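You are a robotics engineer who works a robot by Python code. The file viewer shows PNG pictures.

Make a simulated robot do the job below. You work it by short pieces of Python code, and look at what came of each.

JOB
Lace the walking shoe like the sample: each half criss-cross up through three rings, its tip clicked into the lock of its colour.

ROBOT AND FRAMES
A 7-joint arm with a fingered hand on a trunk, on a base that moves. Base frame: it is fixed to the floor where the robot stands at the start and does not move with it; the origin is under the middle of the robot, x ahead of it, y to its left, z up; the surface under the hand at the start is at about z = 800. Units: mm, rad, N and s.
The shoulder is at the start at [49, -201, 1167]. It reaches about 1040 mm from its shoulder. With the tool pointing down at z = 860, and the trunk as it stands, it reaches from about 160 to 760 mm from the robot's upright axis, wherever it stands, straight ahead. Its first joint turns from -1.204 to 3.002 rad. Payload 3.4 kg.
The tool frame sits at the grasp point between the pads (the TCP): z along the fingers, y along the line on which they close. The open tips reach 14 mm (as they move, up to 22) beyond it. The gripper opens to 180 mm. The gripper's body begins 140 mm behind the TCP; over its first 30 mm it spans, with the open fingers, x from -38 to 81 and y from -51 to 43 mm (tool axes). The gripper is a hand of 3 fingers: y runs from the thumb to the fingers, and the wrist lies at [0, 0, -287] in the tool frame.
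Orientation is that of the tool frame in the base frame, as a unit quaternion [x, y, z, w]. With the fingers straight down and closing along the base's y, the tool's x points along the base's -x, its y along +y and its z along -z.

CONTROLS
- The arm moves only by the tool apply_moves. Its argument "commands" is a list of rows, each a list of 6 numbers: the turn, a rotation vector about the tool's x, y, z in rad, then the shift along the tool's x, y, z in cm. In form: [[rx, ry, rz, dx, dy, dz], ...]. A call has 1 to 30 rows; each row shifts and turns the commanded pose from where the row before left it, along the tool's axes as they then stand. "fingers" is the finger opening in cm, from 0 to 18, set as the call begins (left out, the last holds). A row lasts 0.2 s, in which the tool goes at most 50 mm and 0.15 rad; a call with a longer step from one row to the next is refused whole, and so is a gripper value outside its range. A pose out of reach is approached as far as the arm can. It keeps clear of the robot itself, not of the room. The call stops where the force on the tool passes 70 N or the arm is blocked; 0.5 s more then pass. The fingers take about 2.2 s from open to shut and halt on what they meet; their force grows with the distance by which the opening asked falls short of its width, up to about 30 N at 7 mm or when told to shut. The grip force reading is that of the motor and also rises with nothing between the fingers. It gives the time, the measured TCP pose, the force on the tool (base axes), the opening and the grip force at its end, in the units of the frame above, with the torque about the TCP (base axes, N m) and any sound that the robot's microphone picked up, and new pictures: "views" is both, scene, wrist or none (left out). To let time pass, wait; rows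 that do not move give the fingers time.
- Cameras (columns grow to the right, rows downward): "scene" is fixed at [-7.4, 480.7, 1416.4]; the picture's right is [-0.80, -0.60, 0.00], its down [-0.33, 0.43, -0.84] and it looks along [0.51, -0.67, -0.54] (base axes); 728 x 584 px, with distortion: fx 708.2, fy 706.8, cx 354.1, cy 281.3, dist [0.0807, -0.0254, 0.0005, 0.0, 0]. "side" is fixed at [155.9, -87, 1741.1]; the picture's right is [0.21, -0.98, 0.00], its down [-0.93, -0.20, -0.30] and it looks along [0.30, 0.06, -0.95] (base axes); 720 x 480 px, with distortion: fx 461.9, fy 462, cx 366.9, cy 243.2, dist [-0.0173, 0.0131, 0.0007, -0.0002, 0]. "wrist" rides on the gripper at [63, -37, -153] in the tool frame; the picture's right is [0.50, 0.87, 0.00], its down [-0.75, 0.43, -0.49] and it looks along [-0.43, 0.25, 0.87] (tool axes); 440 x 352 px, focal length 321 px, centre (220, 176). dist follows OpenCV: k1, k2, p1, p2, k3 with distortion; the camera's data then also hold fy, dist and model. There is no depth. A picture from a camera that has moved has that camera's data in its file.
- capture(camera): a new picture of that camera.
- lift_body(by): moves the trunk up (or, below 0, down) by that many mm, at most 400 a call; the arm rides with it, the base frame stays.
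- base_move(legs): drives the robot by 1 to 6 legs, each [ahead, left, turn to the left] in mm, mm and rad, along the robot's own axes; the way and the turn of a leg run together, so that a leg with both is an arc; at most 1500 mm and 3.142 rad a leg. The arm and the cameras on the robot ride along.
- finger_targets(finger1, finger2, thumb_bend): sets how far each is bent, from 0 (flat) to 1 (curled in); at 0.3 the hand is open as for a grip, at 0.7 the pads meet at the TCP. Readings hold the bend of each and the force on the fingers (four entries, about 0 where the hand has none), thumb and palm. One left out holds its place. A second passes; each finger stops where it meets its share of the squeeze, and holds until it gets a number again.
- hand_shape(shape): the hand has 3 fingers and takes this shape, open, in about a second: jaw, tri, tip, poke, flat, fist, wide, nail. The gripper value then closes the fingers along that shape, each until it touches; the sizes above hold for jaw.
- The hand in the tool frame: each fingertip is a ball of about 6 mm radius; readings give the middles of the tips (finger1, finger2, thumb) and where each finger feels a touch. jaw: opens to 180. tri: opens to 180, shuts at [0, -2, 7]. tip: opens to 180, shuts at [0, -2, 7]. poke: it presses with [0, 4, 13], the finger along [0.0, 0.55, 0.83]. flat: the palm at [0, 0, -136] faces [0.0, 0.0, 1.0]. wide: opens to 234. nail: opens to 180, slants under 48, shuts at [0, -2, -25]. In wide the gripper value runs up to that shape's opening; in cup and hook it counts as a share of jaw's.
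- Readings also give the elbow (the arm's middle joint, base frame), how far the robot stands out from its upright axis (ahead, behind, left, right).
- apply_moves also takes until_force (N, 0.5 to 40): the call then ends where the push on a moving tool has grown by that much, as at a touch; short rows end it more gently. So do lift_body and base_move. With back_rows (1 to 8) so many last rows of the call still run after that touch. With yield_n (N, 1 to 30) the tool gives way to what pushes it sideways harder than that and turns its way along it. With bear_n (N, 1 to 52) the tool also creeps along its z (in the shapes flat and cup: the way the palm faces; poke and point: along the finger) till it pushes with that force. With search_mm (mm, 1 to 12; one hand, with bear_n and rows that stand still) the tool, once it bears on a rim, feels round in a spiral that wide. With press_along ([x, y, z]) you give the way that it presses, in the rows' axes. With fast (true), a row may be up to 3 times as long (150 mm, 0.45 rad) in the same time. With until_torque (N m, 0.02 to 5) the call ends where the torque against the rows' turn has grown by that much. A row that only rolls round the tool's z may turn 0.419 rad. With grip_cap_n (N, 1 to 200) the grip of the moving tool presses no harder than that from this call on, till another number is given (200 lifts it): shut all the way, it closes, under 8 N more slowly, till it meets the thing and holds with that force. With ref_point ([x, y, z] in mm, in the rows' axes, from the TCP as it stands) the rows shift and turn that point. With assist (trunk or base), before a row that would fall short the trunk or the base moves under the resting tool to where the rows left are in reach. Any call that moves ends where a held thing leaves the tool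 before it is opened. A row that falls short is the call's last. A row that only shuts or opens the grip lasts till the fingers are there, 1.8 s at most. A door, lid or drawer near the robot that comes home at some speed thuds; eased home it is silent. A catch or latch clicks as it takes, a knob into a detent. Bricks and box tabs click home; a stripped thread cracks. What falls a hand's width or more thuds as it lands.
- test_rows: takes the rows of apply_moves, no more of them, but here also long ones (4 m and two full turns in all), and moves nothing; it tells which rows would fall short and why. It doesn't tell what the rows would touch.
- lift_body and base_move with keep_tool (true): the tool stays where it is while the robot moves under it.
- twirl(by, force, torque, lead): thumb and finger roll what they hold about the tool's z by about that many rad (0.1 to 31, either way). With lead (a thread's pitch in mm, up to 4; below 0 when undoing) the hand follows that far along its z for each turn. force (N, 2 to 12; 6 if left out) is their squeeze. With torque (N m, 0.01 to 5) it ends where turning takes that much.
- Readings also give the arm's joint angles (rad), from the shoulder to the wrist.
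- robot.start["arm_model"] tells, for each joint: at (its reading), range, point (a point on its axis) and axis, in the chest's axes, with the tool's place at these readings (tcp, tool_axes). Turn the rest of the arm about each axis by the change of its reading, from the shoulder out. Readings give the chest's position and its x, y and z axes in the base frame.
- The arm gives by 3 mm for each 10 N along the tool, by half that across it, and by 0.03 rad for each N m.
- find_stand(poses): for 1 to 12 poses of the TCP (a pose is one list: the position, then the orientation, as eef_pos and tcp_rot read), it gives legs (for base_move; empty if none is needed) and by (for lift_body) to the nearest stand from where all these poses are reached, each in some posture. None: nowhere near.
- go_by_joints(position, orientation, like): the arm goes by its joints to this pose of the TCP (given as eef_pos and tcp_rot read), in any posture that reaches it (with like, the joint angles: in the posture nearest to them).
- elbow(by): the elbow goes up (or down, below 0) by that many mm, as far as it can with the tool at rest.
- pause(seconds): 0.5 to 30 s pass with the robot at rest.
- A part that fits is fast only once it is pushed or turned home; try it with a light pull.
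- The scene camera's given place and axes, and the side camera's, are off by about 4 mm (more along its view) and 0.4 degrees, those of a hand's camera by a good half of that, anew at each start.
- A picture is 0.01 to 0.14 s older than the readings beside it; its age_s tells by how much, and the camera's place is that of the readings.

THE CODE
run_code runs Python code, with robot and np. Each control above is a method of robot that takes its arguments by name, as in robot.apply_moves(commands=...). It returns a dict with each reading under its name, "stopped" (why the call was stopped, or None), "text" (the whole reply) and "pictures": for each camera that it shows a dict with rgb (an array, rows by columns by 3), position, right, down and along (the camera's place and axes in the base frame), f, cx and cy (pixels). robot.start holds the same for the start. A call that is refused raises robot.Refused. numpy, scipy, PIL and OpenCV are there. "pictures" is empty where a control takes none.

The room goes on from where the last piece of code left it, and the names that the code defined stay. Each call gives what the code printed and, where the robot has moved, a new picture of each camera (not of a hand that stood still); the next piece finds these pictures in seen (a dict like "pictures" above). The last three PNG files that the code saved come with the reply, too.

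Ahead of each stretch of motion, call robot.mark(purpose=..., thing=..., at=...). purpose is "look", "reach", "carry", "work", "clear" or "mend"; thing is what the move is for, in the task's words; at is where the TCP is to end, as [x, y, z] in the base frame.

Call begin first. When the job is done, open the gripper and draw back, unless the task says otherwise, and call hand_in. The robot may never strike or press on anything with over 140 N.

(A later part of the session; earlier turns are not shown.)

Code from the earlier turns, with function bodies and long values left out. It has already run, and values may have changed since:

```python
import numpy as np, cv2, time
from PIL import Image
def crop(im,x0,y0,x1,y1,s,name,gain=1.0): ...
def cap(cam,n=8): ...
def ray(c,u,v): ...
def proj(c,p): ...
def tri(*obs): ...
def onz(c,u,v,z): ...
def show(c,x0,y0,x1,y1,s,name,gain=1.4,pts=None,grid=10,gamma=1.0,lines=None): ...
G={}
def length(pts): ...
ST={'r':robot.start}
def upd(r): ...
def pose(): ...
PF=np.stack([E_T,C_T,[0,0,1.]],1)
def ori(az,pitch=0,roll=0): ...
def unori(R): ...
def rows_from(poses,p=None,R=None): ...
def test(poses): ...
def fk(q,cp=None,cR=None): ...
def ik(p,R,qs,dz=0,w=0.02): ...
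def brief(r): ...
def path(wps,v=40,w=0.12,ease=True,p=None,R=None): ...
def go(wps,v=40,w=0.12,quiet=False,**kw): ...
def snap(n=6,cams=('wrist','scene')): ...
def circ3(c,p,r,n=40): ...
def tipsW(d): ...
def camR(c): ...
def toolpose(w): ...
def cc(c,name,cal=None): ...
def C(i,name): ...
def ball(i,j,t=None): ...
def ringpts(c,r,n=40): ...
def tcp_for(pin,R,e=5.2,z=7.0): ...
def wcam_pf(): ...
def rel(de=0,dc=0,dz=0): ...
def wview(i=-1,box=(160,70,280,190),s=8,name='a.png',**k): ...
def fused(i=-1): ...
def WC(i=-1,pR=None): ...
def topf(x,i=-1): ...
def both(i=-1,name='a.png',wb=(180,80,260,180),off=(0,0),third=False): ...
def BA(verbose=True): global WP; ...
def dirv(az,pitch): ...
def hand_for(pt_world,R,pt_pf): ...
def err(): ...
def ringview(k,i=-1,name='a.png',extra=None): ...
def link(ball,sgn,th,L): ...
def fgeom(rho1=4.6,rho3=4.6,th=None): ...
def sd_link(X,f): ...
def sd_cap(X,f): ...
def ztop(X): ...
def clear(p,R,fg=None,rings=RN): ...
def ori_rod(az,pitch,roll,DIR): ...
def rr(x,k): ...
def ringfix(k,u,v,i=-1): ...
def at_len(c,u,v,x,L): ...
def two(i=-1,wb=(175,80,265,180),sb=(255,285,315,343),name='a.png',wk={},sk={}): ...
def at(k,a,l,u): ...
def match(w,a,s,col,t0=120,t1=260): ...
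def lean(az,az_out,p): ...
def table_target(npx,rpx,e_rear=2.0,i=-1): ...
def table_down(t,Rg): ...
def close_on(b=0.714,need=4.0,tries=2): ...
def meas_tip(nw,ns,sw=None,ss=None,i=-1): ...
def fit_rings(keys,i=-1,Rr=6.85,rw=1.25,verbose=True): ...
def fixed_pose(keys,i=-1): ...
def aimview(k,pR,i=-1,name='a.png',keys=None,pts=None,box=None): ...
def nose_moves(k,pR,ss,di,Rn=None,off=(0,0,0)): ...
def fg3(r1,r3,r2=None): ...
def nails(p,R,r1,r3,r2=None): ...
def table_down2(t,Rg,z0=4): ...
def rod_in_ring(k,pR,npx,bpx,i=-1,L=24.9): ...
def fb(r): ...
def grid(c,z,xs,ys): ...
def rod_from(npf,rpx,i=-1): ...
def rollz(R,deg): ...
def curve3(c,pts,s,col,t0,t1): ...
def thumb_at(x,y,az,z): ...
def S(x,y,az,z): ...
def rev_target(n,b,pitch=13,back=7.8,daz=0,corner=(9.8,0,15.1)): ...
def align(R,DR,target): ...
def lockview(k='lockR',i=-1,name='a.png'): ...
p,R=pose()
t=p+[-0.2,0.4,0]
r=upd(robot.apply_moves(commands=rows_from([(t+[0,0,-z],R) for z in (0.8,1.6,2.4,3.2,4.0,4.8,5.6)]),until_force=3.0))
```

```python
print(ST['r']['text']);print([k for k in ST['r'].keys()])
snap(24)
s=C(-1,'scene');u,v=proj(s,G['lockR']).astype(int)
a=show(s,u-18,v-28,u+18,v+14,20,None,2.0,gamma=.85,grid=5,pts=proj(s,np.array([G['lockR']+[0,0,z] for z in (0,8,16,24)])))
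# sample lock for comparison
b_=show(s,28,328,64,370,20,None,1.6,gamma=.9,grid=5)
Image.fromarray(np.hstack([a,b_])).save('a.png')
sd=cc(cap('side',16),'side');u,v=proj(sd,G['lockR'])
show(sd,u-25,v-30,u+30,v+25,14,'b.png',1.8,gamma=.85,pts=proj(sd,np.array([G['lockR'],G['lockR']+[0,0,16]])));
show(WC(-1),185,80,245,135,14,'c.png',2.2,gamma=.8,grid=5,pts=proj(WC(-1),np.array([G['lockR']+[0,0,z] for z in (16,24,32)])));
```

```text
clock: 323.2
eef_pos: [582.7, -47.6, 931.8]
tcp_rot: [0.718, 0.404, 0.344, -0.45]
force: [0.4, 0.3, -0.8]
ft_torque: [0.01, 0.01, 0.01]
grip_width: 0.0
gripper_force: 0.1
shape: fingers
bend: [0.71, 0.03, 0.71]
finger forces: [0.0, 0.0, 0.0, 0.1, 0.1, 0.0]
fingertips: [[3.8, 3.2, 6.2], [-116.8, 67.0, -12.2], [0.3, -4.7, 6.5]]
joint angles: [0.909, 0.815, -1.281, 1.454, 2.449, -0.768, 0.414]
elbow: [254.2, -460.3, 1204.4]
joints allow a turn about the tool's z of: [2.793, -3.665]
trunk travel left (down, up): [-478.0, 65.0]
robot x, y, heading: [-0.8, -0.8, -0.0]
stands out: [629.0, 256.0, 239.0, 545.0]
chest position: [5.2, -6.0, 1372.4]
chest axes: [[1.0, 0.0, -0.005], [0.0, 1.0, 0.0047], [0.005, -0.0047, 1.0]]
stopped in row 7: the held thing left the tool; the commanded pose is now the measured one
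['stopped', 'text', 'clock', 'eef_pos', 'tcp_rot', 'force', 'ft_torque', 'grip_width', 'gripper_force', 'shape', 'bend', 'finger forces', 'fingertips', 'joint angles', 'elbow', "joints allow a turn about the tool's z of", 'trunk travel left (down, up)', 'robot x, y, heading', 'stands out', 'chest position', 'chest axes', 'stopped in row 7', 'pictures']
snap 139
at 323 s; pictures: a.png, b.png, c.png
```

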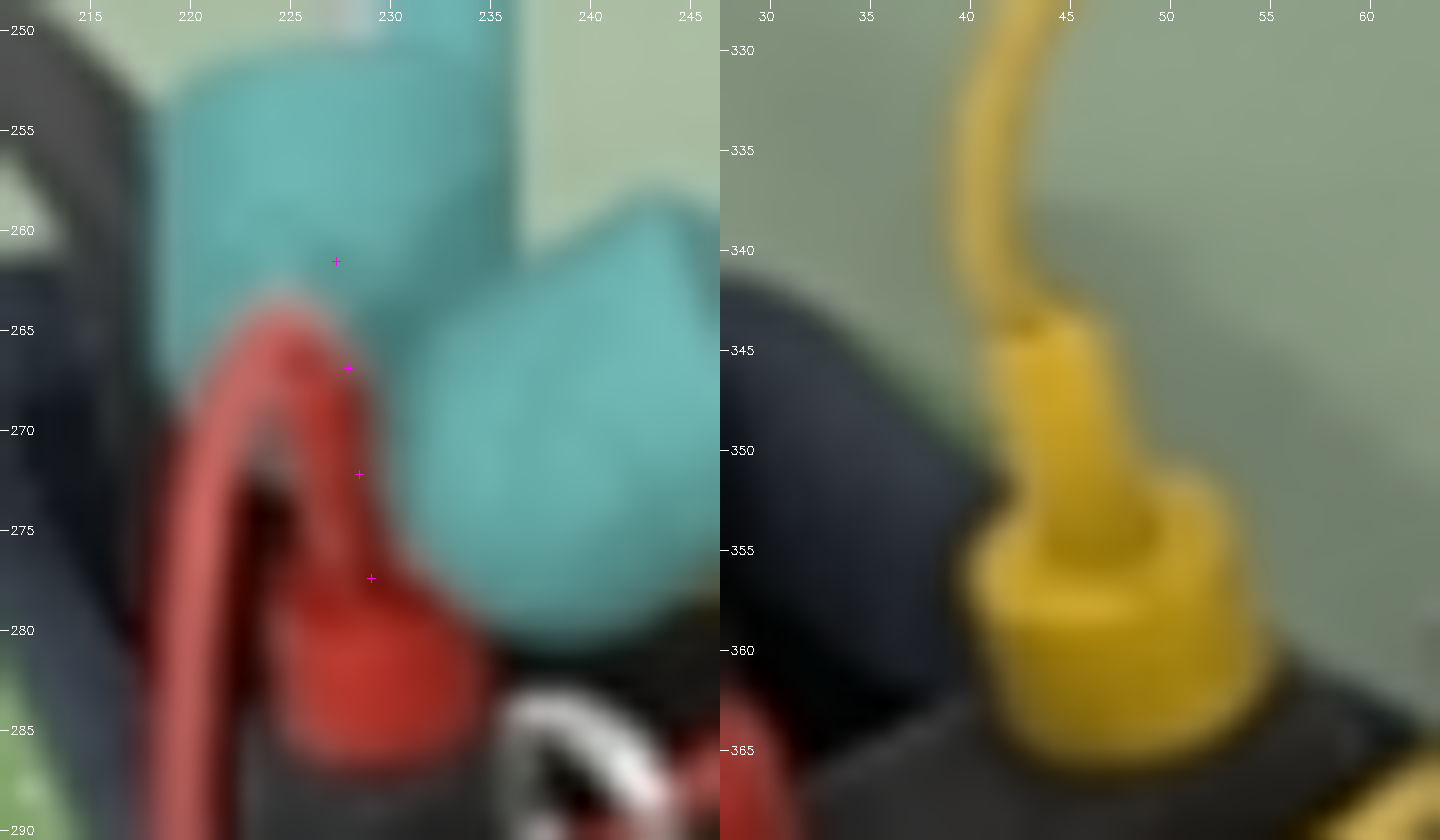

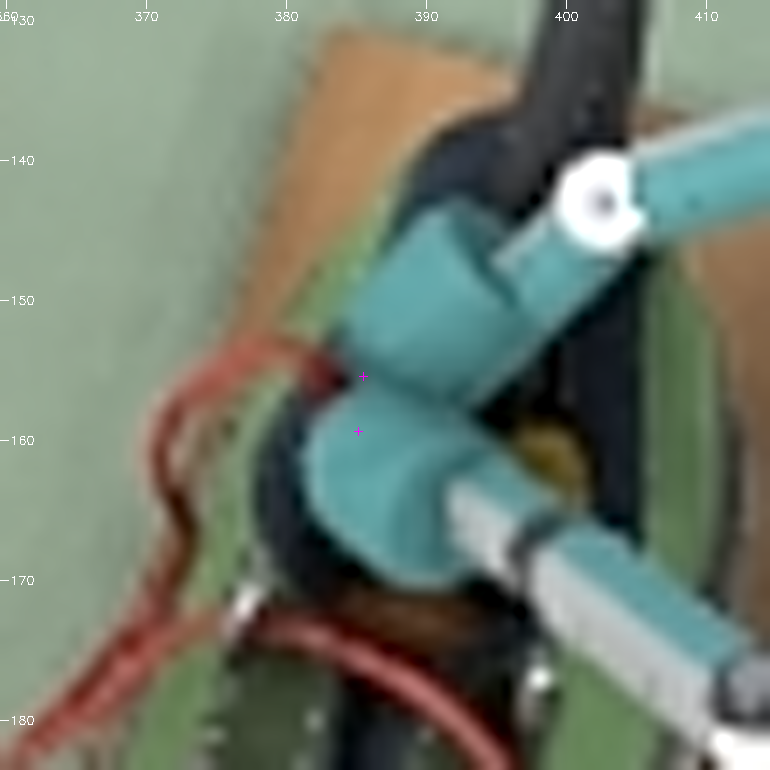

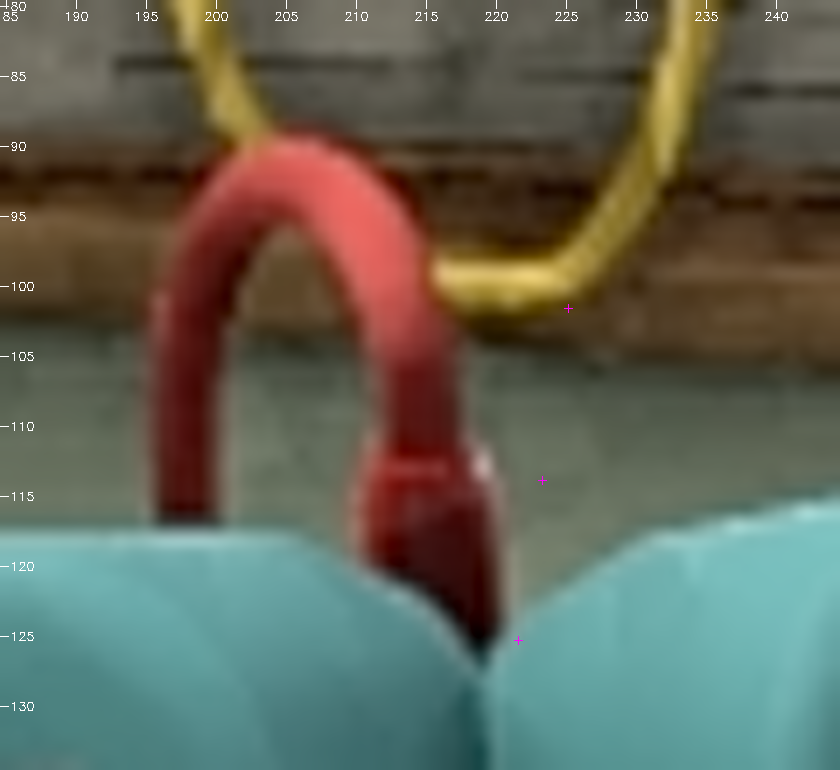

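```python
w=WC(-1);s=C(-1,'scene')
print(proj(w,G['lockY']))
for ss in ((226.0,266.5),(226.2,268),(226.4,269.5)):
    x,e=tri((w,214.8,111.5),(s,*ss));v=x-G['lockR'];print(v,e,np.linalg.norm(v),'lean',np.degrees(np.arccos(v[2]/np.linalg.norm(v))).round(0),proj(sd,x))
x,e=tri((w,214.8,111.5),(sd,381.8,154.3));print(x-G['lockR'],e)
p,R=fused();print('tips',[(p+R@np.array(t)-G['lockR']).round(1) for t in ST['r']['fingertips']])
```

```text
[219.   180.53]
[-3.51  5.93 20.72] [0.2, 0.2] 21.839042333467972 lean 18.0 [382.15 155.2 ]
[-3.82  6.78 19.47] [0.5, 0.5] 20.96571760499752 lean 22.0 [381.66 155.57]
[-4.13  7.64 18.21] [1.1, 1.1] 20.17528166202034 lean 25.0 [381.17 155.94]
[-2.74  6.72 20.56] [1.0, 1.0]
tips [array([ 3.2, -8.9,  8.8]), array([   4.9,  -75.5, -111.6]), array([-5.3, -7.4,  8.6])]
at 323 s; pictures: none, as the robot has not moved
```

```python
REAR=G['lockR']+np.array([-3.4,6.1,20.6])
p,R=pose()
robot.mark(purpose='mend',thing='red tip in the red lock, grip anew',at=[582,-26.5,949])
r=go([(p+[0,-3,8],R),(p+[0,-5,30],R),(np.array([584,-48,988.]),ori(100,-42,-8))],14,0.12,quiet=True);fb(r)
r=upd(robot.finger_targets(finger1=0.62,thumb_bend=0.62,finger2=0.62));fb(r)
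r=go([(np.array([582,-32,992.]),ori(116,-8,0)),(np.array([581.7,-26.5,975.]),ori(120,0))],12,0.1,quiet=True);fb(r)
snap(16)
w=WC(-1);s=C(-1,'scene');u,v=proj(s,G['lockR']).astype(int)
a=show(w,170,80,270,190,7,None,2.2,gamma=.8,pts=proj(w,np.array([REAR,G['lockR'],G['lockY']])))
b_=show(s,u-30,v-50,u+30,v+20,11,None,1.8,gamma=.85,pts=proj(s,np.array([REAR,G['lockR']])))
Image.fromarray(np.hstack([a,b_])).save('a.png')
```

```text
325.3 None [0.71, 0.03, 0.71] [0.1, 0.0, 0.0, 0.0, 0.1, 0.0] [[1.7, 4.7, 6.2], [-134.7, -0.4, -12.2], [2.6, -3.9, 6.5]] []
326.7 None [0.62, 0.33, 0.62] [0.0, 0.0, 0.1, 0.0, 0.0, 0.0] [[12.5, 21.0, 6.3], [-90.4, 0.1, 9.7], [11.5, -20.6, 7.9]] []
329.4 None [0.62, 0.59, 0.62] [0.1, 0.0, 0.0, 0.0, 0.1, 0.1] [[12.5, 21.0, 6.3], [-29.8, 0.1, 10.1], [11.5, -20.6, 7.9]] []
snap 140
at 329 s; pictures: scene, wrist, side, a.png
```

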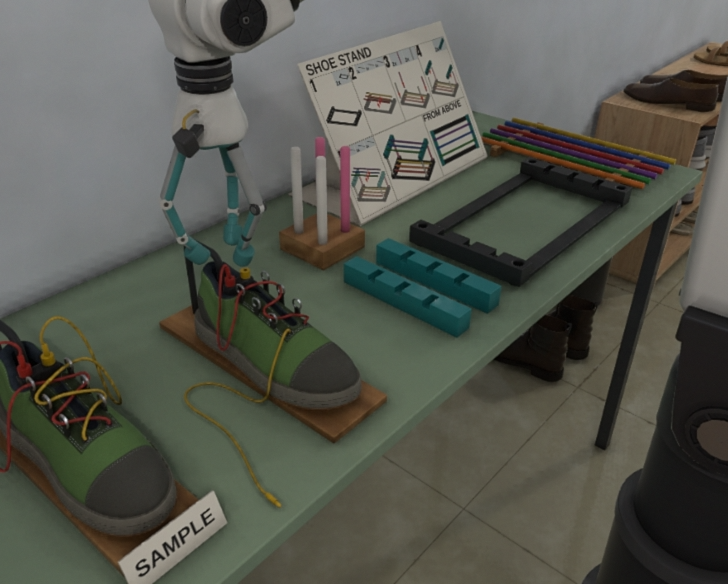

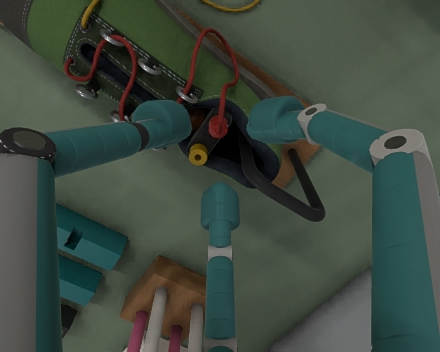

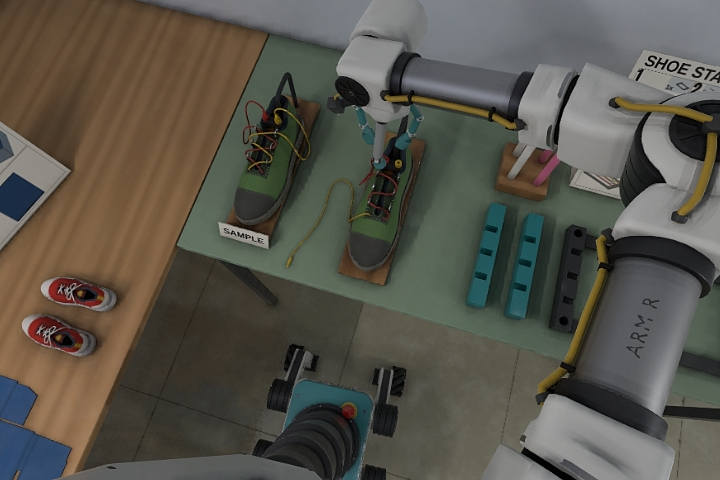

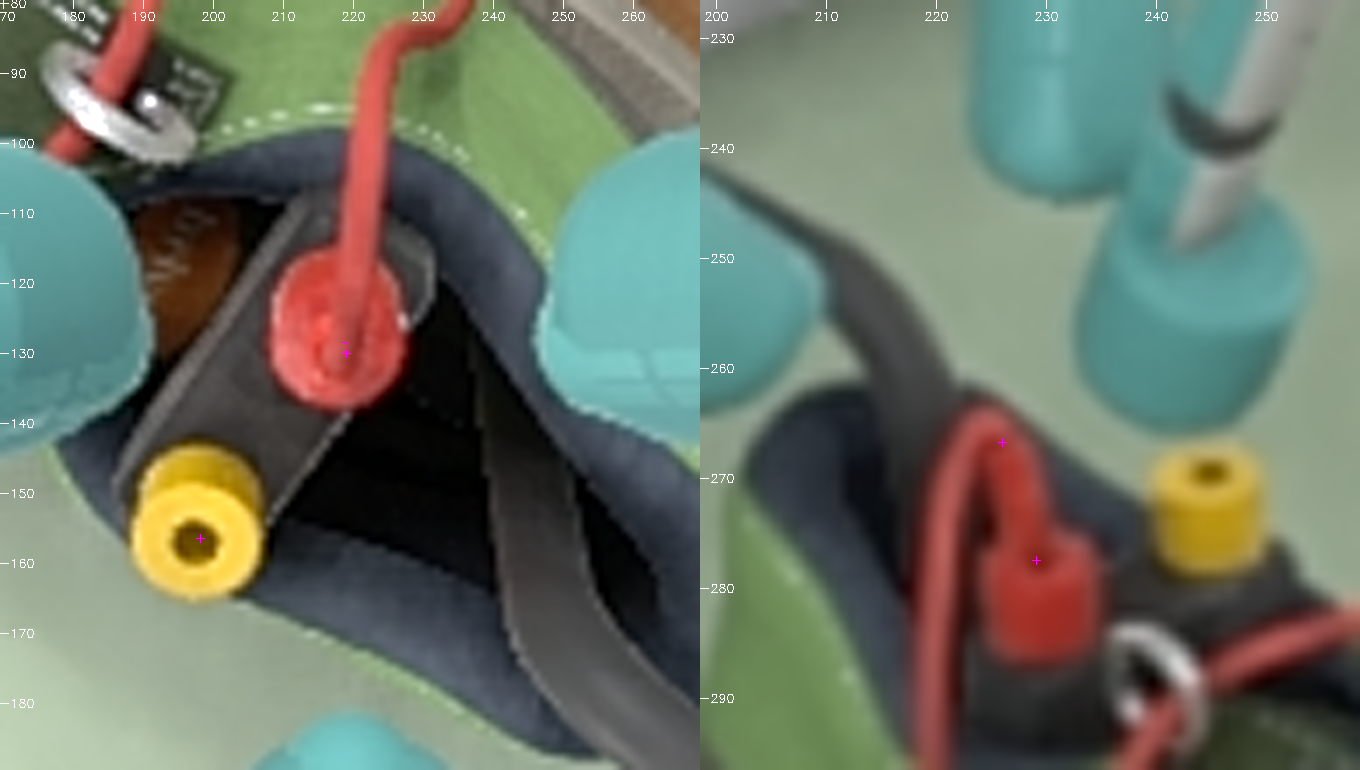

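```python
x,e=tri((w,219.3,129.6),(s,226.1,266.8));h,e2=tri((w,218.0,129.0),(s,229.4,277.3));print(x-h,e,h-G['lockR'],e2)
ROD=np.array([-3.3,6.0,20.6]);ROD/=np.linalg.norm(ROD)
Ecam=G['lockY']-onz(w,197.3,156.8,G['lockY'][2]);print('cam corr',Ecam,err())
CH=np.array([0,0,7.3]);Rc=ori(120,0)
tp=hand_for(G['lockR']+ROD*19.3-err()-Ecam,Rc,CH);print(tp[0])
r=upd(robot.finger_targets(finger1=0.657,thumb_bend=0.657,finger2=0.657));fb(r)
robot.mark(purpose='reach',thing='red tip in the red lock',at=[float(v) for v in tp[0]])
r=go([tp],7,0.1,quiet=True);fb(r)
snap(16)
def chuckview(k='lockR',name='a.png',extra=()):
    w=WC(-1);s=C(-1,'scene');u,v=proj(s,G[k]).astype(int);p,R=fused()
    P=np.array([G[k],p+R@PF@CH,*extra])
    a=show(w,180,105,260,195,9,None,2.2,gamma=.8,pts=proj(w,np.vstack([P,G['lockY' if k=='lockR' else 'lockR']])))
    b_=show(s,u-24,v-34,u+24,v+20,15,None,1.8,gamma=.85,pts=proj(s,P),grid=5)
    Image.fromarray(np.hstack([a,b_])).save(name);print('chuck centre rel lock',p+R@PF@CH-G[k])
chuckview(extra=[REAR])
```

```text
[-3.16  6.71 20.33] [0.2, 0.2] [-0.29 -0.49  0.12] [0.1, 0.1]
cam corr [0.37 0.52 0.  ] [-0.08 -0.38  0.18]
[581.61 -26.73 949.18]
330.3 None [0.65, 0.65, 0.65] [0.1, 0.0, 0.1, 0.0, 0.0, 0.0] [[8.4, 15.0, 6.3], [-17.9, -0.4, 7.8], [9.1, -15.2, 6.7]] []
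331.7 None [0.65, 0.65, 0.65] [0.0, 0.0, 0.0, 0.1, 0.0, 0.1] [[8.4, 15.0, 6.3], [-17.9, -0.4, 7.8], [9.1, -15.2, 6.7]] []
snap 141
chuck centre rel lock [-2.52  4.7  18.95]
at 332 s; pictures: scene, wrist, side, a.png
```

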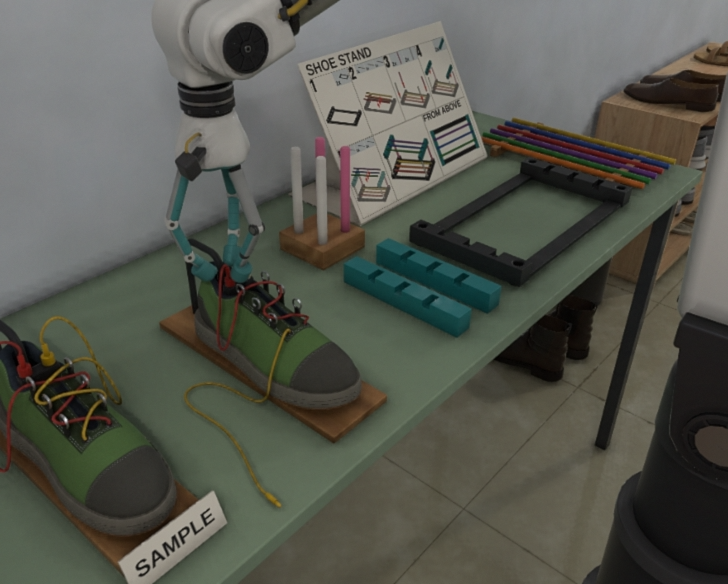

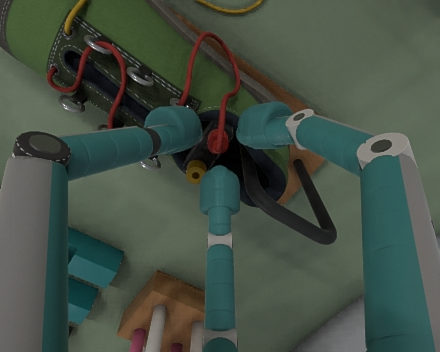

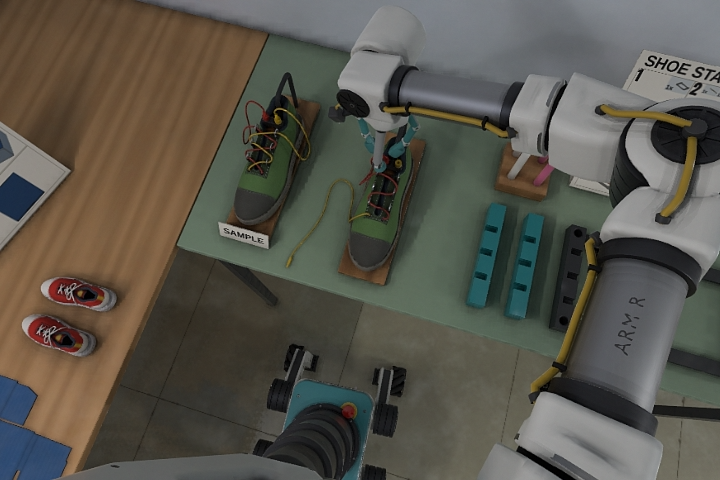

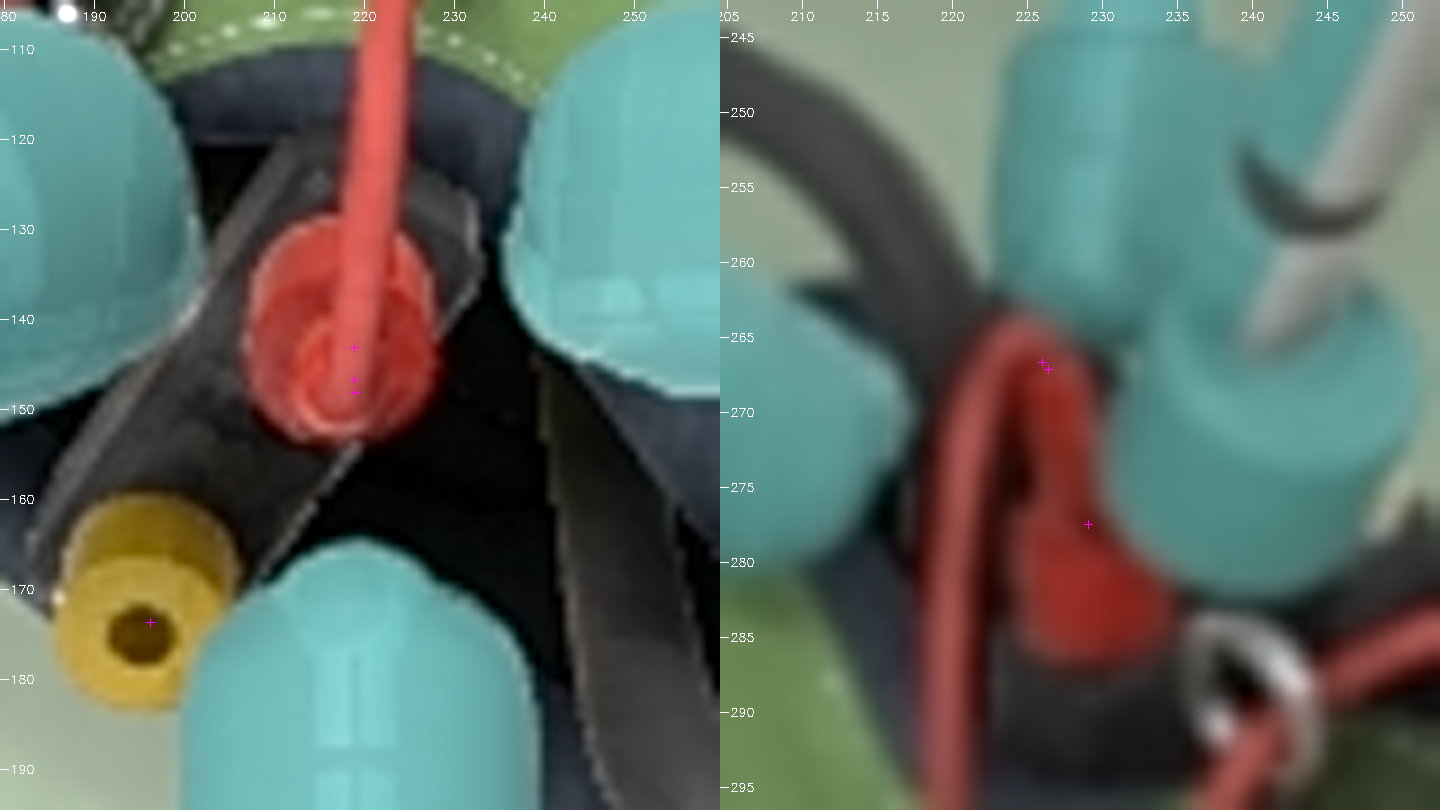

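```python
r=upd(robot.finger_targets(finger1=0.702,thumb_bend=0.702,finger2=0.702));fb(r);print(r.get('mean force'))
snap(16);chuckview(extra=[REAR])
```

```text
333.1 None [0.69, 0.69, 0.7] [3.7, 3.6, 0.0, 0.0, 4.5, 0.0] [[2.6, 6.6, 8.4], [-7.3, 0.3, 7.8], [2.8, -4.9, 8.5]] [[0.5, 2.5, 8.5], [-3.5, 1.5, 9.2], [2.1, -1.4, 8.6]]
[-0.23, -0.08, 0.52]
snap 142
chuck centre rel lock [-2.64  4.73 19.15]
at 333 s; pictures: scene, wrist, side, a.png
```

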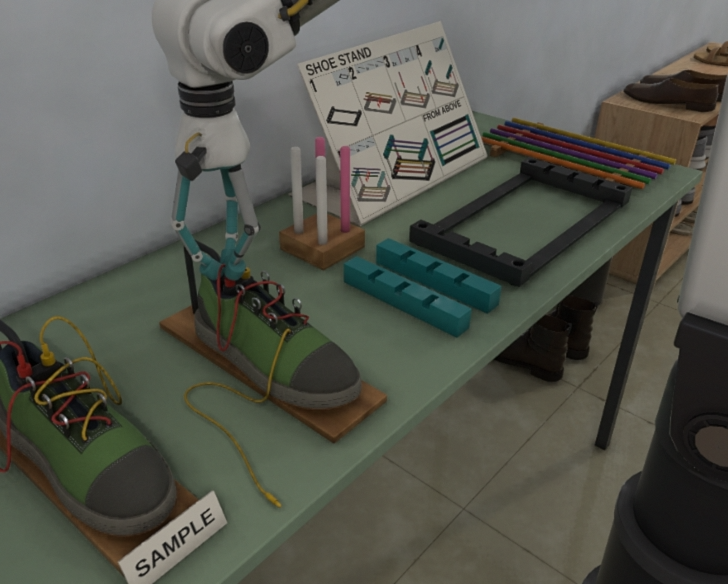

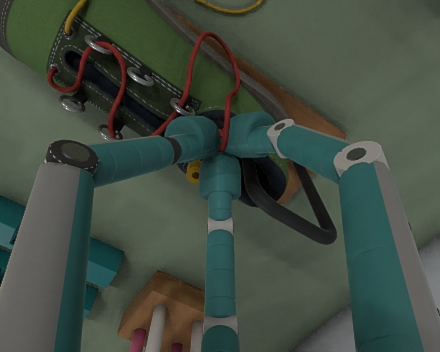

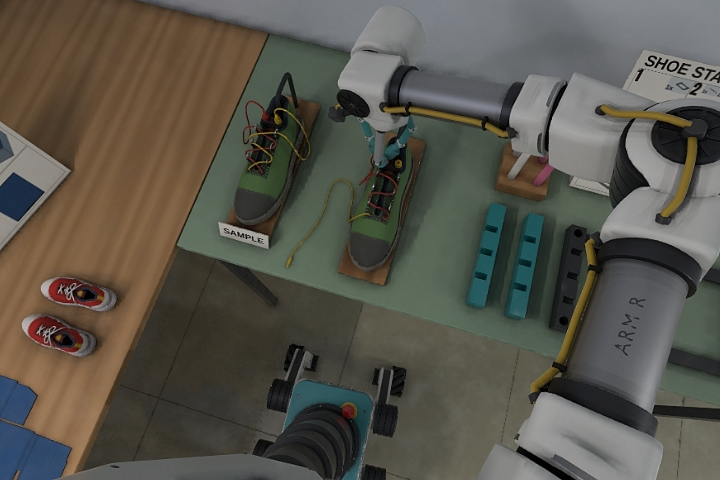

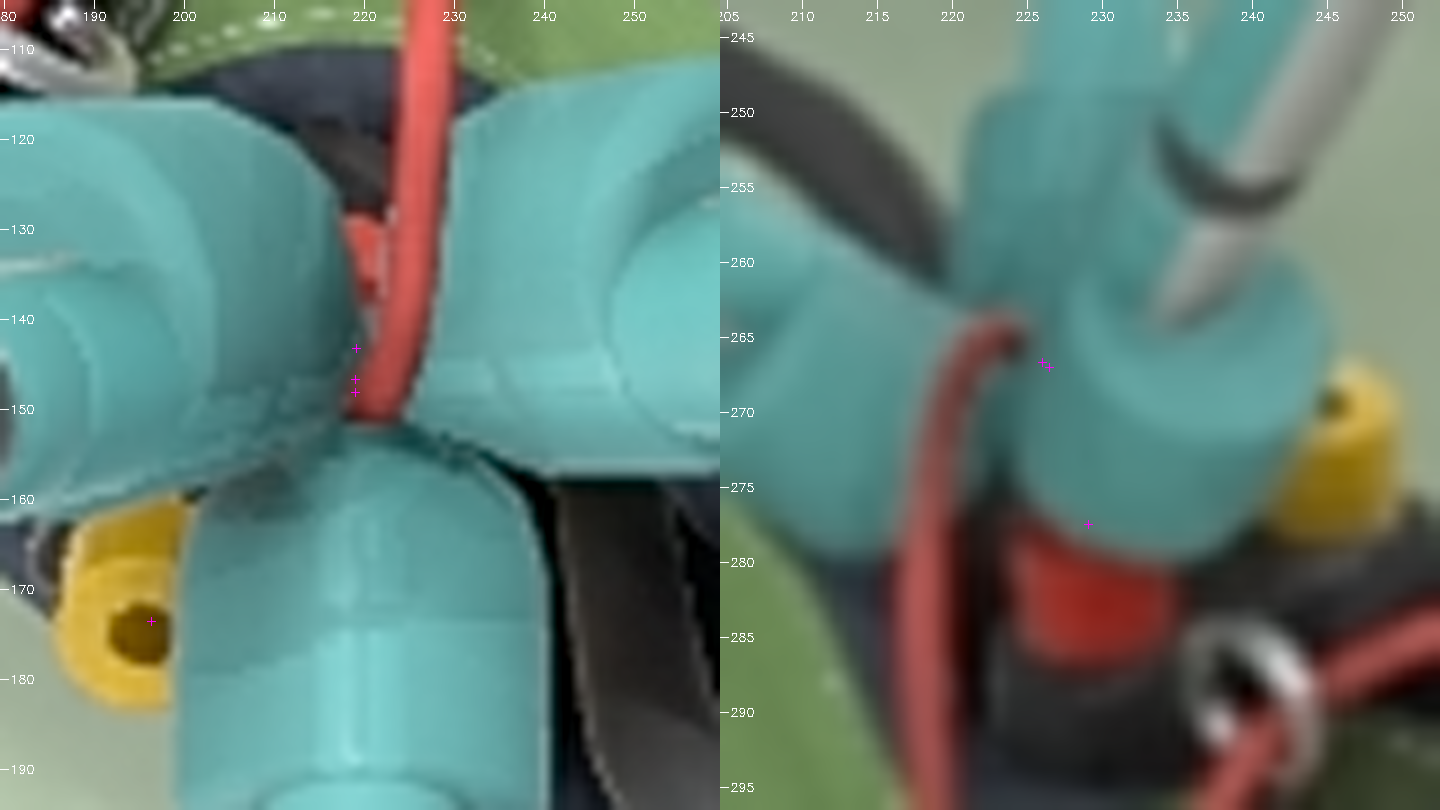

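```python
p,R=pose();t=p+[1.2,-5.7,0]
robot.mark(purpose='work',thing='red tip into the red lock',at=[float(v) for v in t+[0,0,-7]])
poses=[(p+(t-p)*f,R) for f in (0.25,0.55,0.85,1.0)]+[(t+[0,0,-z],R) for z in (1,2,3,4,5,6,7)]
r=upd(robot.apply_moves(commands=rows_from(poses),until_force=8.0));brief(r);fb(r)
snap(16);chuckview()
```

```text
t 335.8 stop None pos [581.9 -32.8 944.2] ori [119.68   0.03   0.11] F [-0.9, 0.3, 2.9] w 0.0 bend [0.69, 0.7, 0.7] ff [3.7, 2.9, 0.0, 0.1, 3.0, 0.0]
   tips [[6.7, 4.0, 8.5], [-6.2, 2.7, 7.0], [-0.3, -6.5, 7.4]] q [ 1.6   0.38 -1.96  1.66  1.55 -1.19  1.29]
    touch: [[2.6, 2.2, 8.0], [-2.2, 2.3, 7.0], [1.2, -2.0, 7.7]] | joints allow a turn about the tool's z of: [1.745, -4.189]
335.8 None [0.69, 0.7, 0.7] [3.7, 2.9, 0.0, 0.1, 3.0, 0.0] [[3.8, 6.8, 8.5], [-6.7, -0.8, 7.0], [3.0, -5.8, 7.4]] [[1.2, 3.2, 8.0], [-3.1, 0.9, 7.0], [2.0, -1.1, 7.7]]
snap 143
chuck centre rel lock [-2.   -0.38 12.58]
at 336 s; pictures: scene, wrist, side, a.png
```

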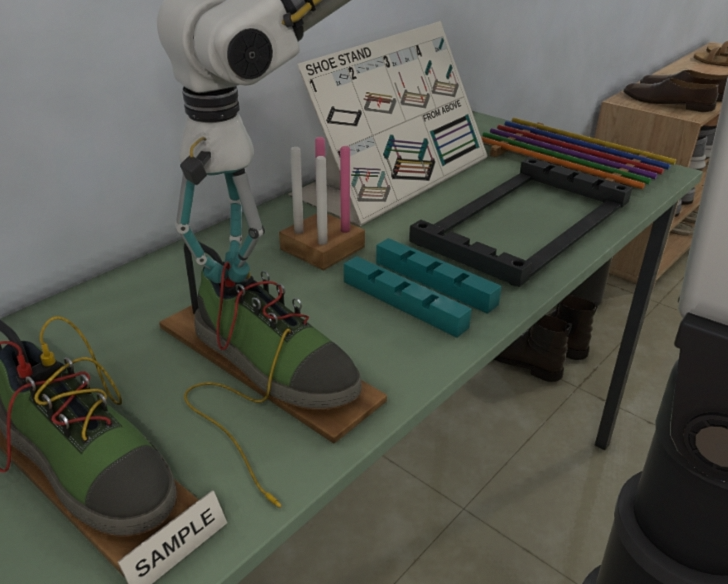

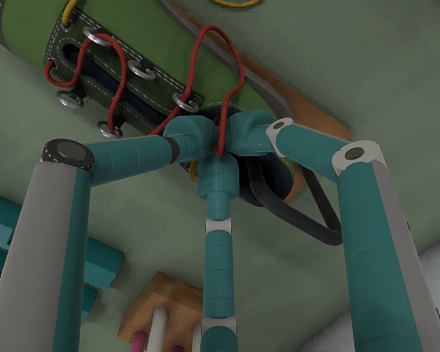

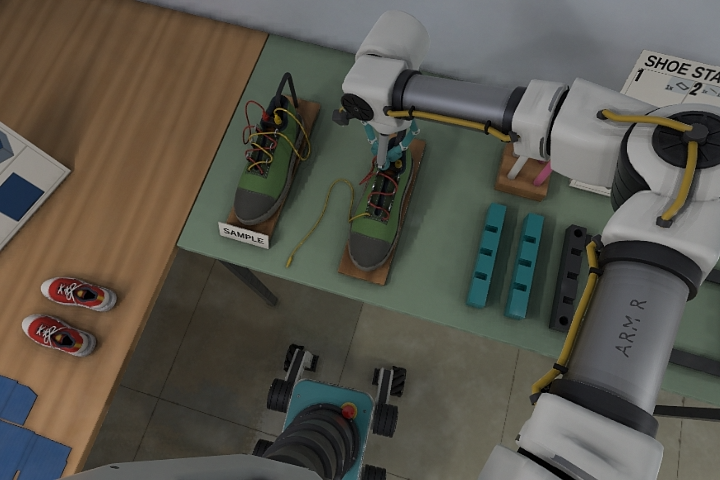

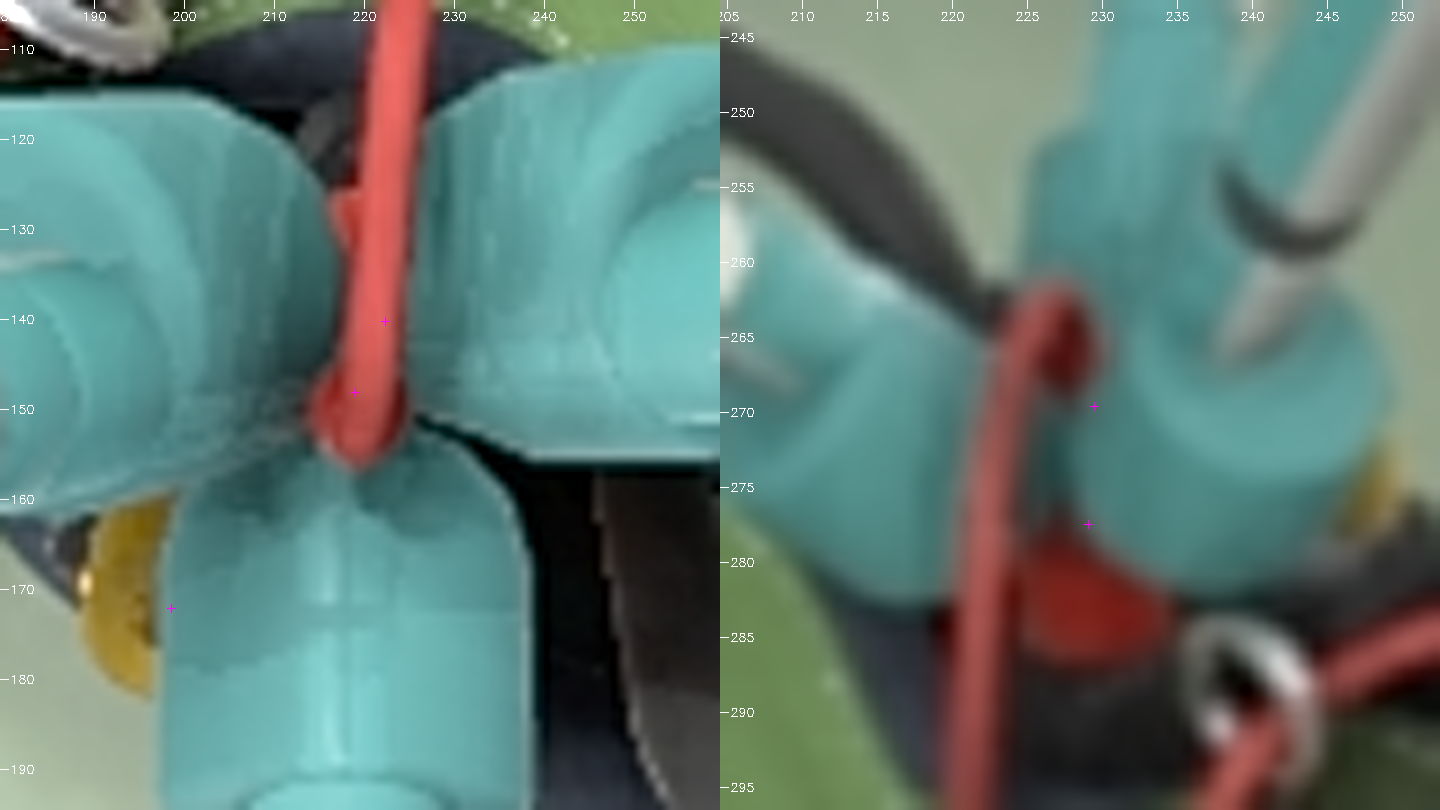

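```python
r=upd(robot.finger_targets(finger1=0.675,thumb_bend=0.675,finger2=0.675));fb(r)
snap(12)
w=WC(-1);s=C(-1,'scene');chuckview(extra=[REAR])
```

```text
336.7 None [0.67, 0.67, 0.67] [0.0, 0.1, 0.0, 0.0, 0.0, 0.0] [[7.4, 11.3, 7.4], [-12.8, -1.0, 7.3], [6.2, -11.9, 6.9]] []
snap 144
chuck centre rel lock [-1.94  0.14 11.84]
at 337 s; pictures: scene, wrist, side, a.png
```

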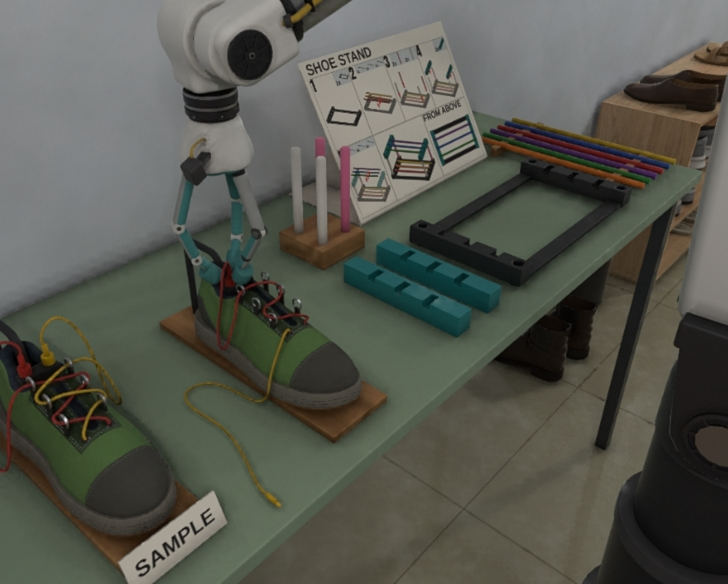

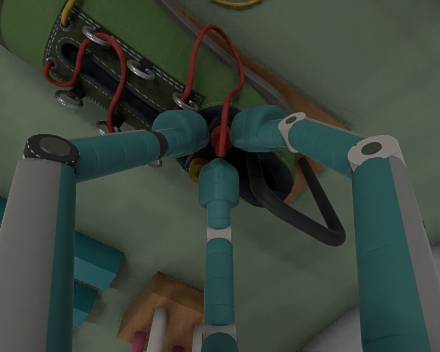

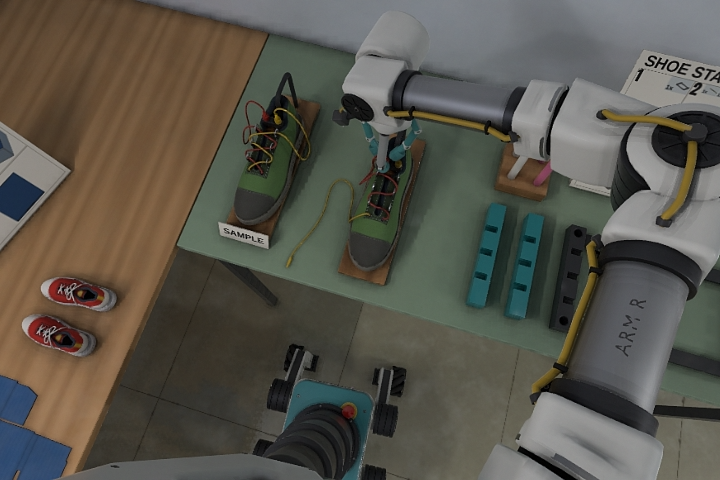

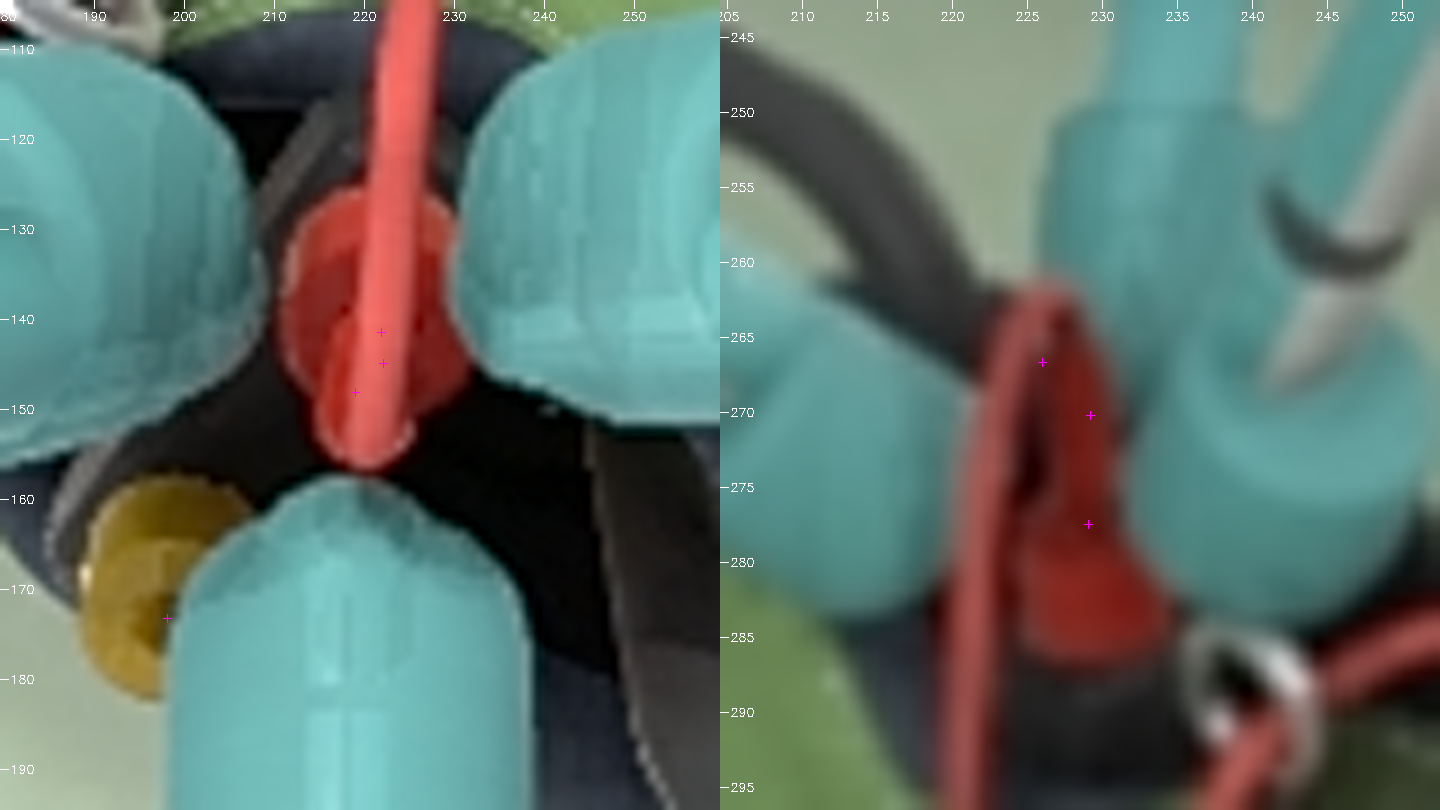

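```python
snap(24);w=WC(-1);s=C(-1,'scene')
h,e2=tri((w,221.2,141.0),(s,229.4,277.3));print(h-G['lockR'],e2)
for ss in ((227.7,264),(227.8,265.5),(228,267)):
    x,e=tri((w,220.0,151.2),(s,*ss));print(x-h,e,topf(x))
a=show(s,215,252,243,290,24,None,2.2,gamma=.8,grid=5,pts=proj(s,np.array([G['lockR']+[-0.3,0,z] for z in (0,4,8,12,16,20,24)])))
Image.fromarray(a).save('a.png')
```

```text
snap 145
[-0.63  0.11  0.47] [0.1, 0.1]
[-2.64  2.96 22.51] [0.3, 0.3] [ 3.19  0.28 -3.85]
[-1.84  2.02 19.63] [0.0, 0.0] [ 1.99  0.51 -0.96]
[-1.06  1.01 16.67] [0.2, 0.2] [0.72 0.7  2.  ]
at 337 s; pictures: a.png
```

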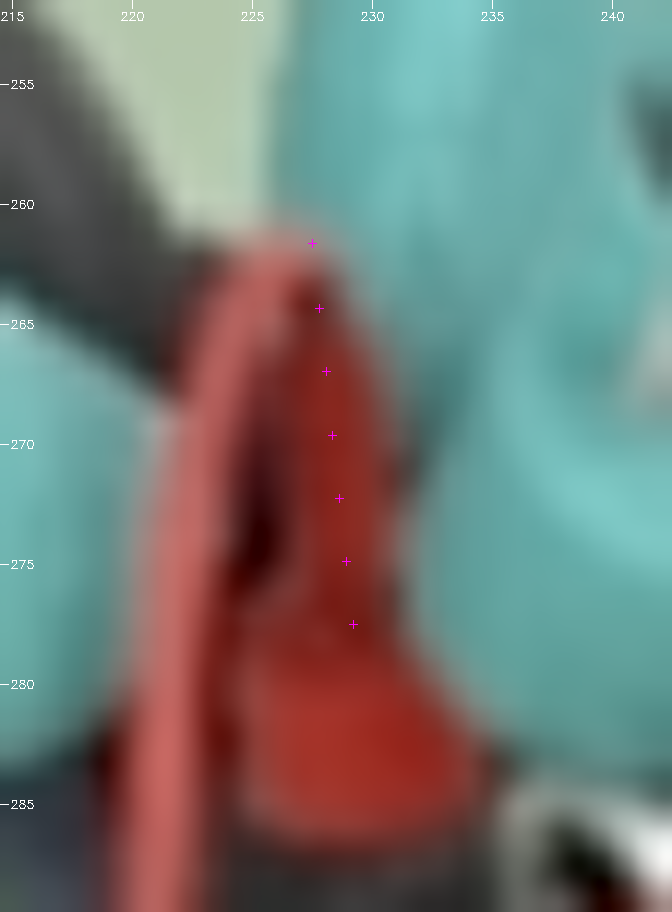

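```python
p,R=pose();t=p+R@PF@np.array([0.7,0.4,0])+[0,0,11.4]
r=go([(t,R)],5,0.1,quiet=True,grip_cap_n=40);fb(r)
r=upd(robot.finger_targets(finger1=0.712,thumb_bend=0.712,finger2=0.712));fb(r);print(r.get('mean force'))
snap(16);chuckview()
```

```text
338.0 None [0.67, 0.67, 0.67] [0.0, 0.0, 0.0, 0.1, 0.0, 0.0] [[7.1, 10.8, 8.3], [-12.6, 0.0, 7.1], [6.2, -11.9, 6.9]] []
339.3 None [0.69, 0.7, 0.72] [0.3, 0.0, 0.1, 0.1, 1.4, 0.0] [[3.1, 9.4, 7.0], [-6.1, 0.6, 6.0], [1.1, -2.0, 6.5]] [[0.1, 5.2, 10.1], None, [-1.9, 0.7, 7.9]]
[-0.26, -0.03, 0.59]
snap 146
chuck centre rel lock [-1.26  0.3  23.74]
at 341 s; pictures: scene, wrist, side, a.png
```

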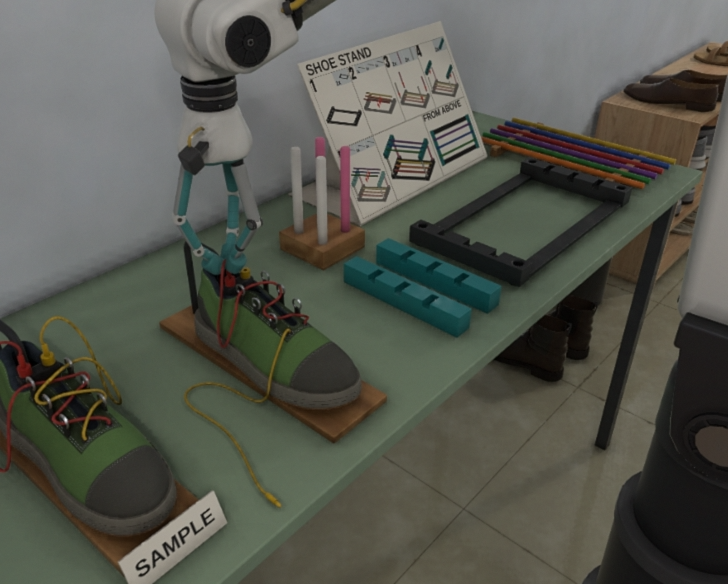

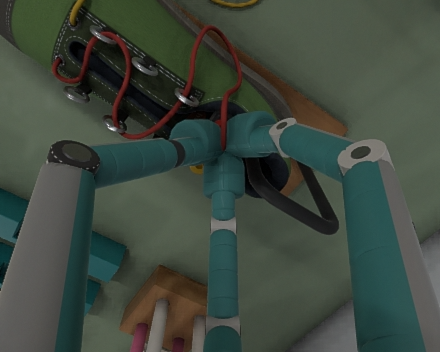

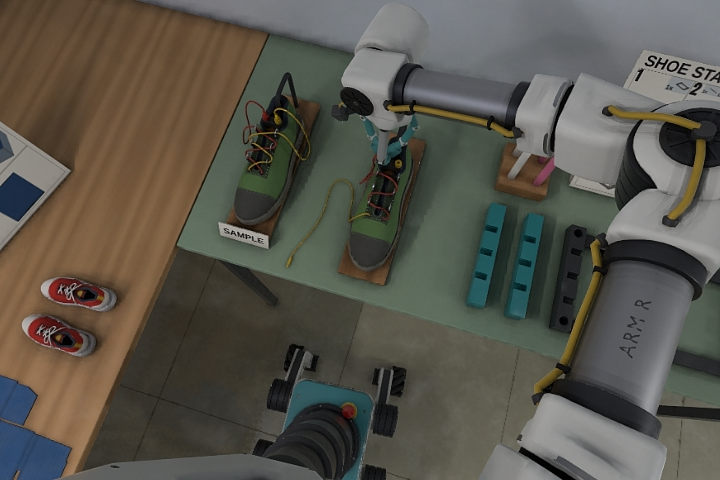

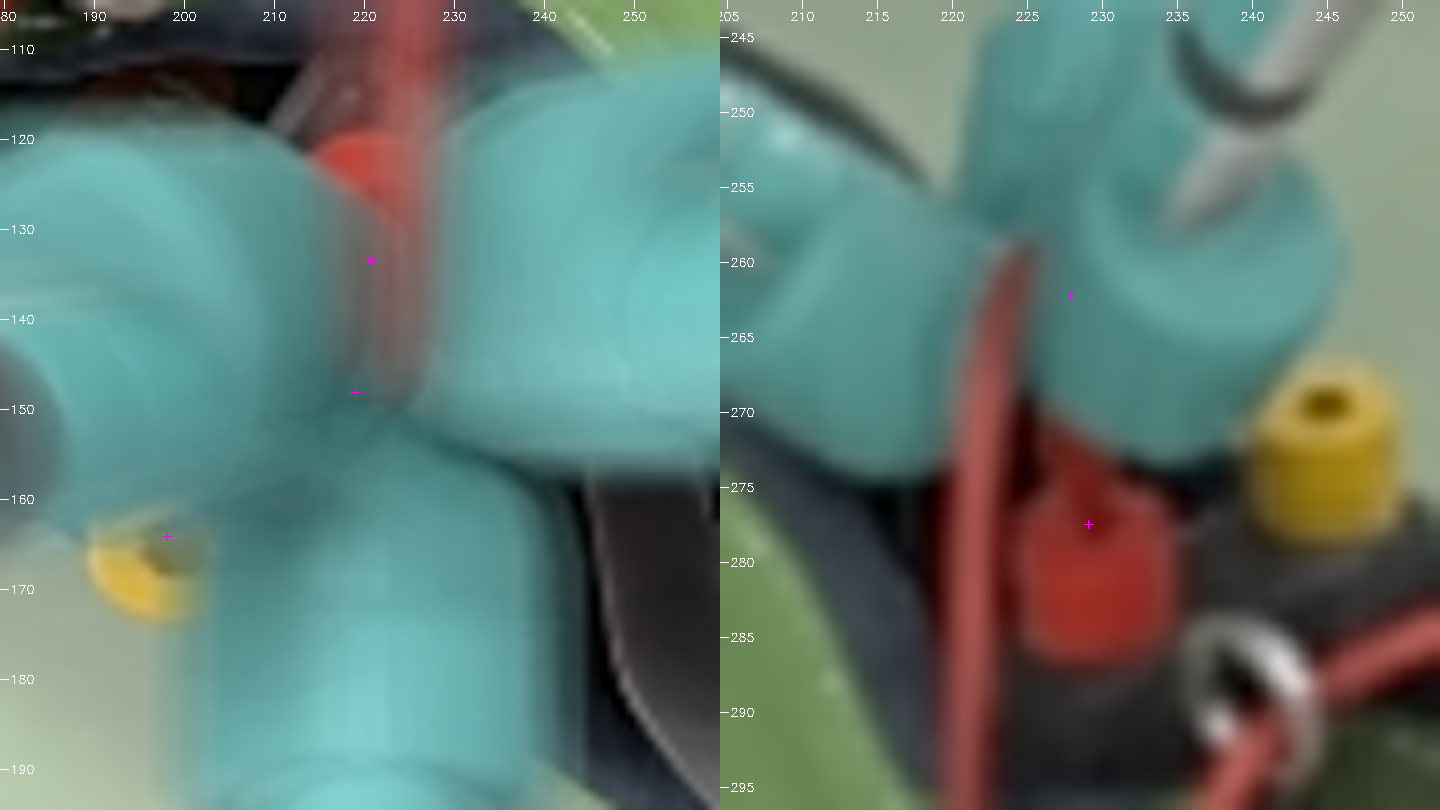

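```python
r=robot.capture(camera='wrist');print(r['text'])
ims=[]
for k in range(3):
    c=cap('wrist',2);ims.append(show(c,185,110,255,190,7,None,2.2,gamma=.8))
Image.fromarray(np.hstack(ims)).save('b.png')
snap(8);chuckview()
```

```text
taken
snap 147
chuck centre rel lock [-1.26  0.3  23.74]
at 341 s; pictures: b.png, a.png
```

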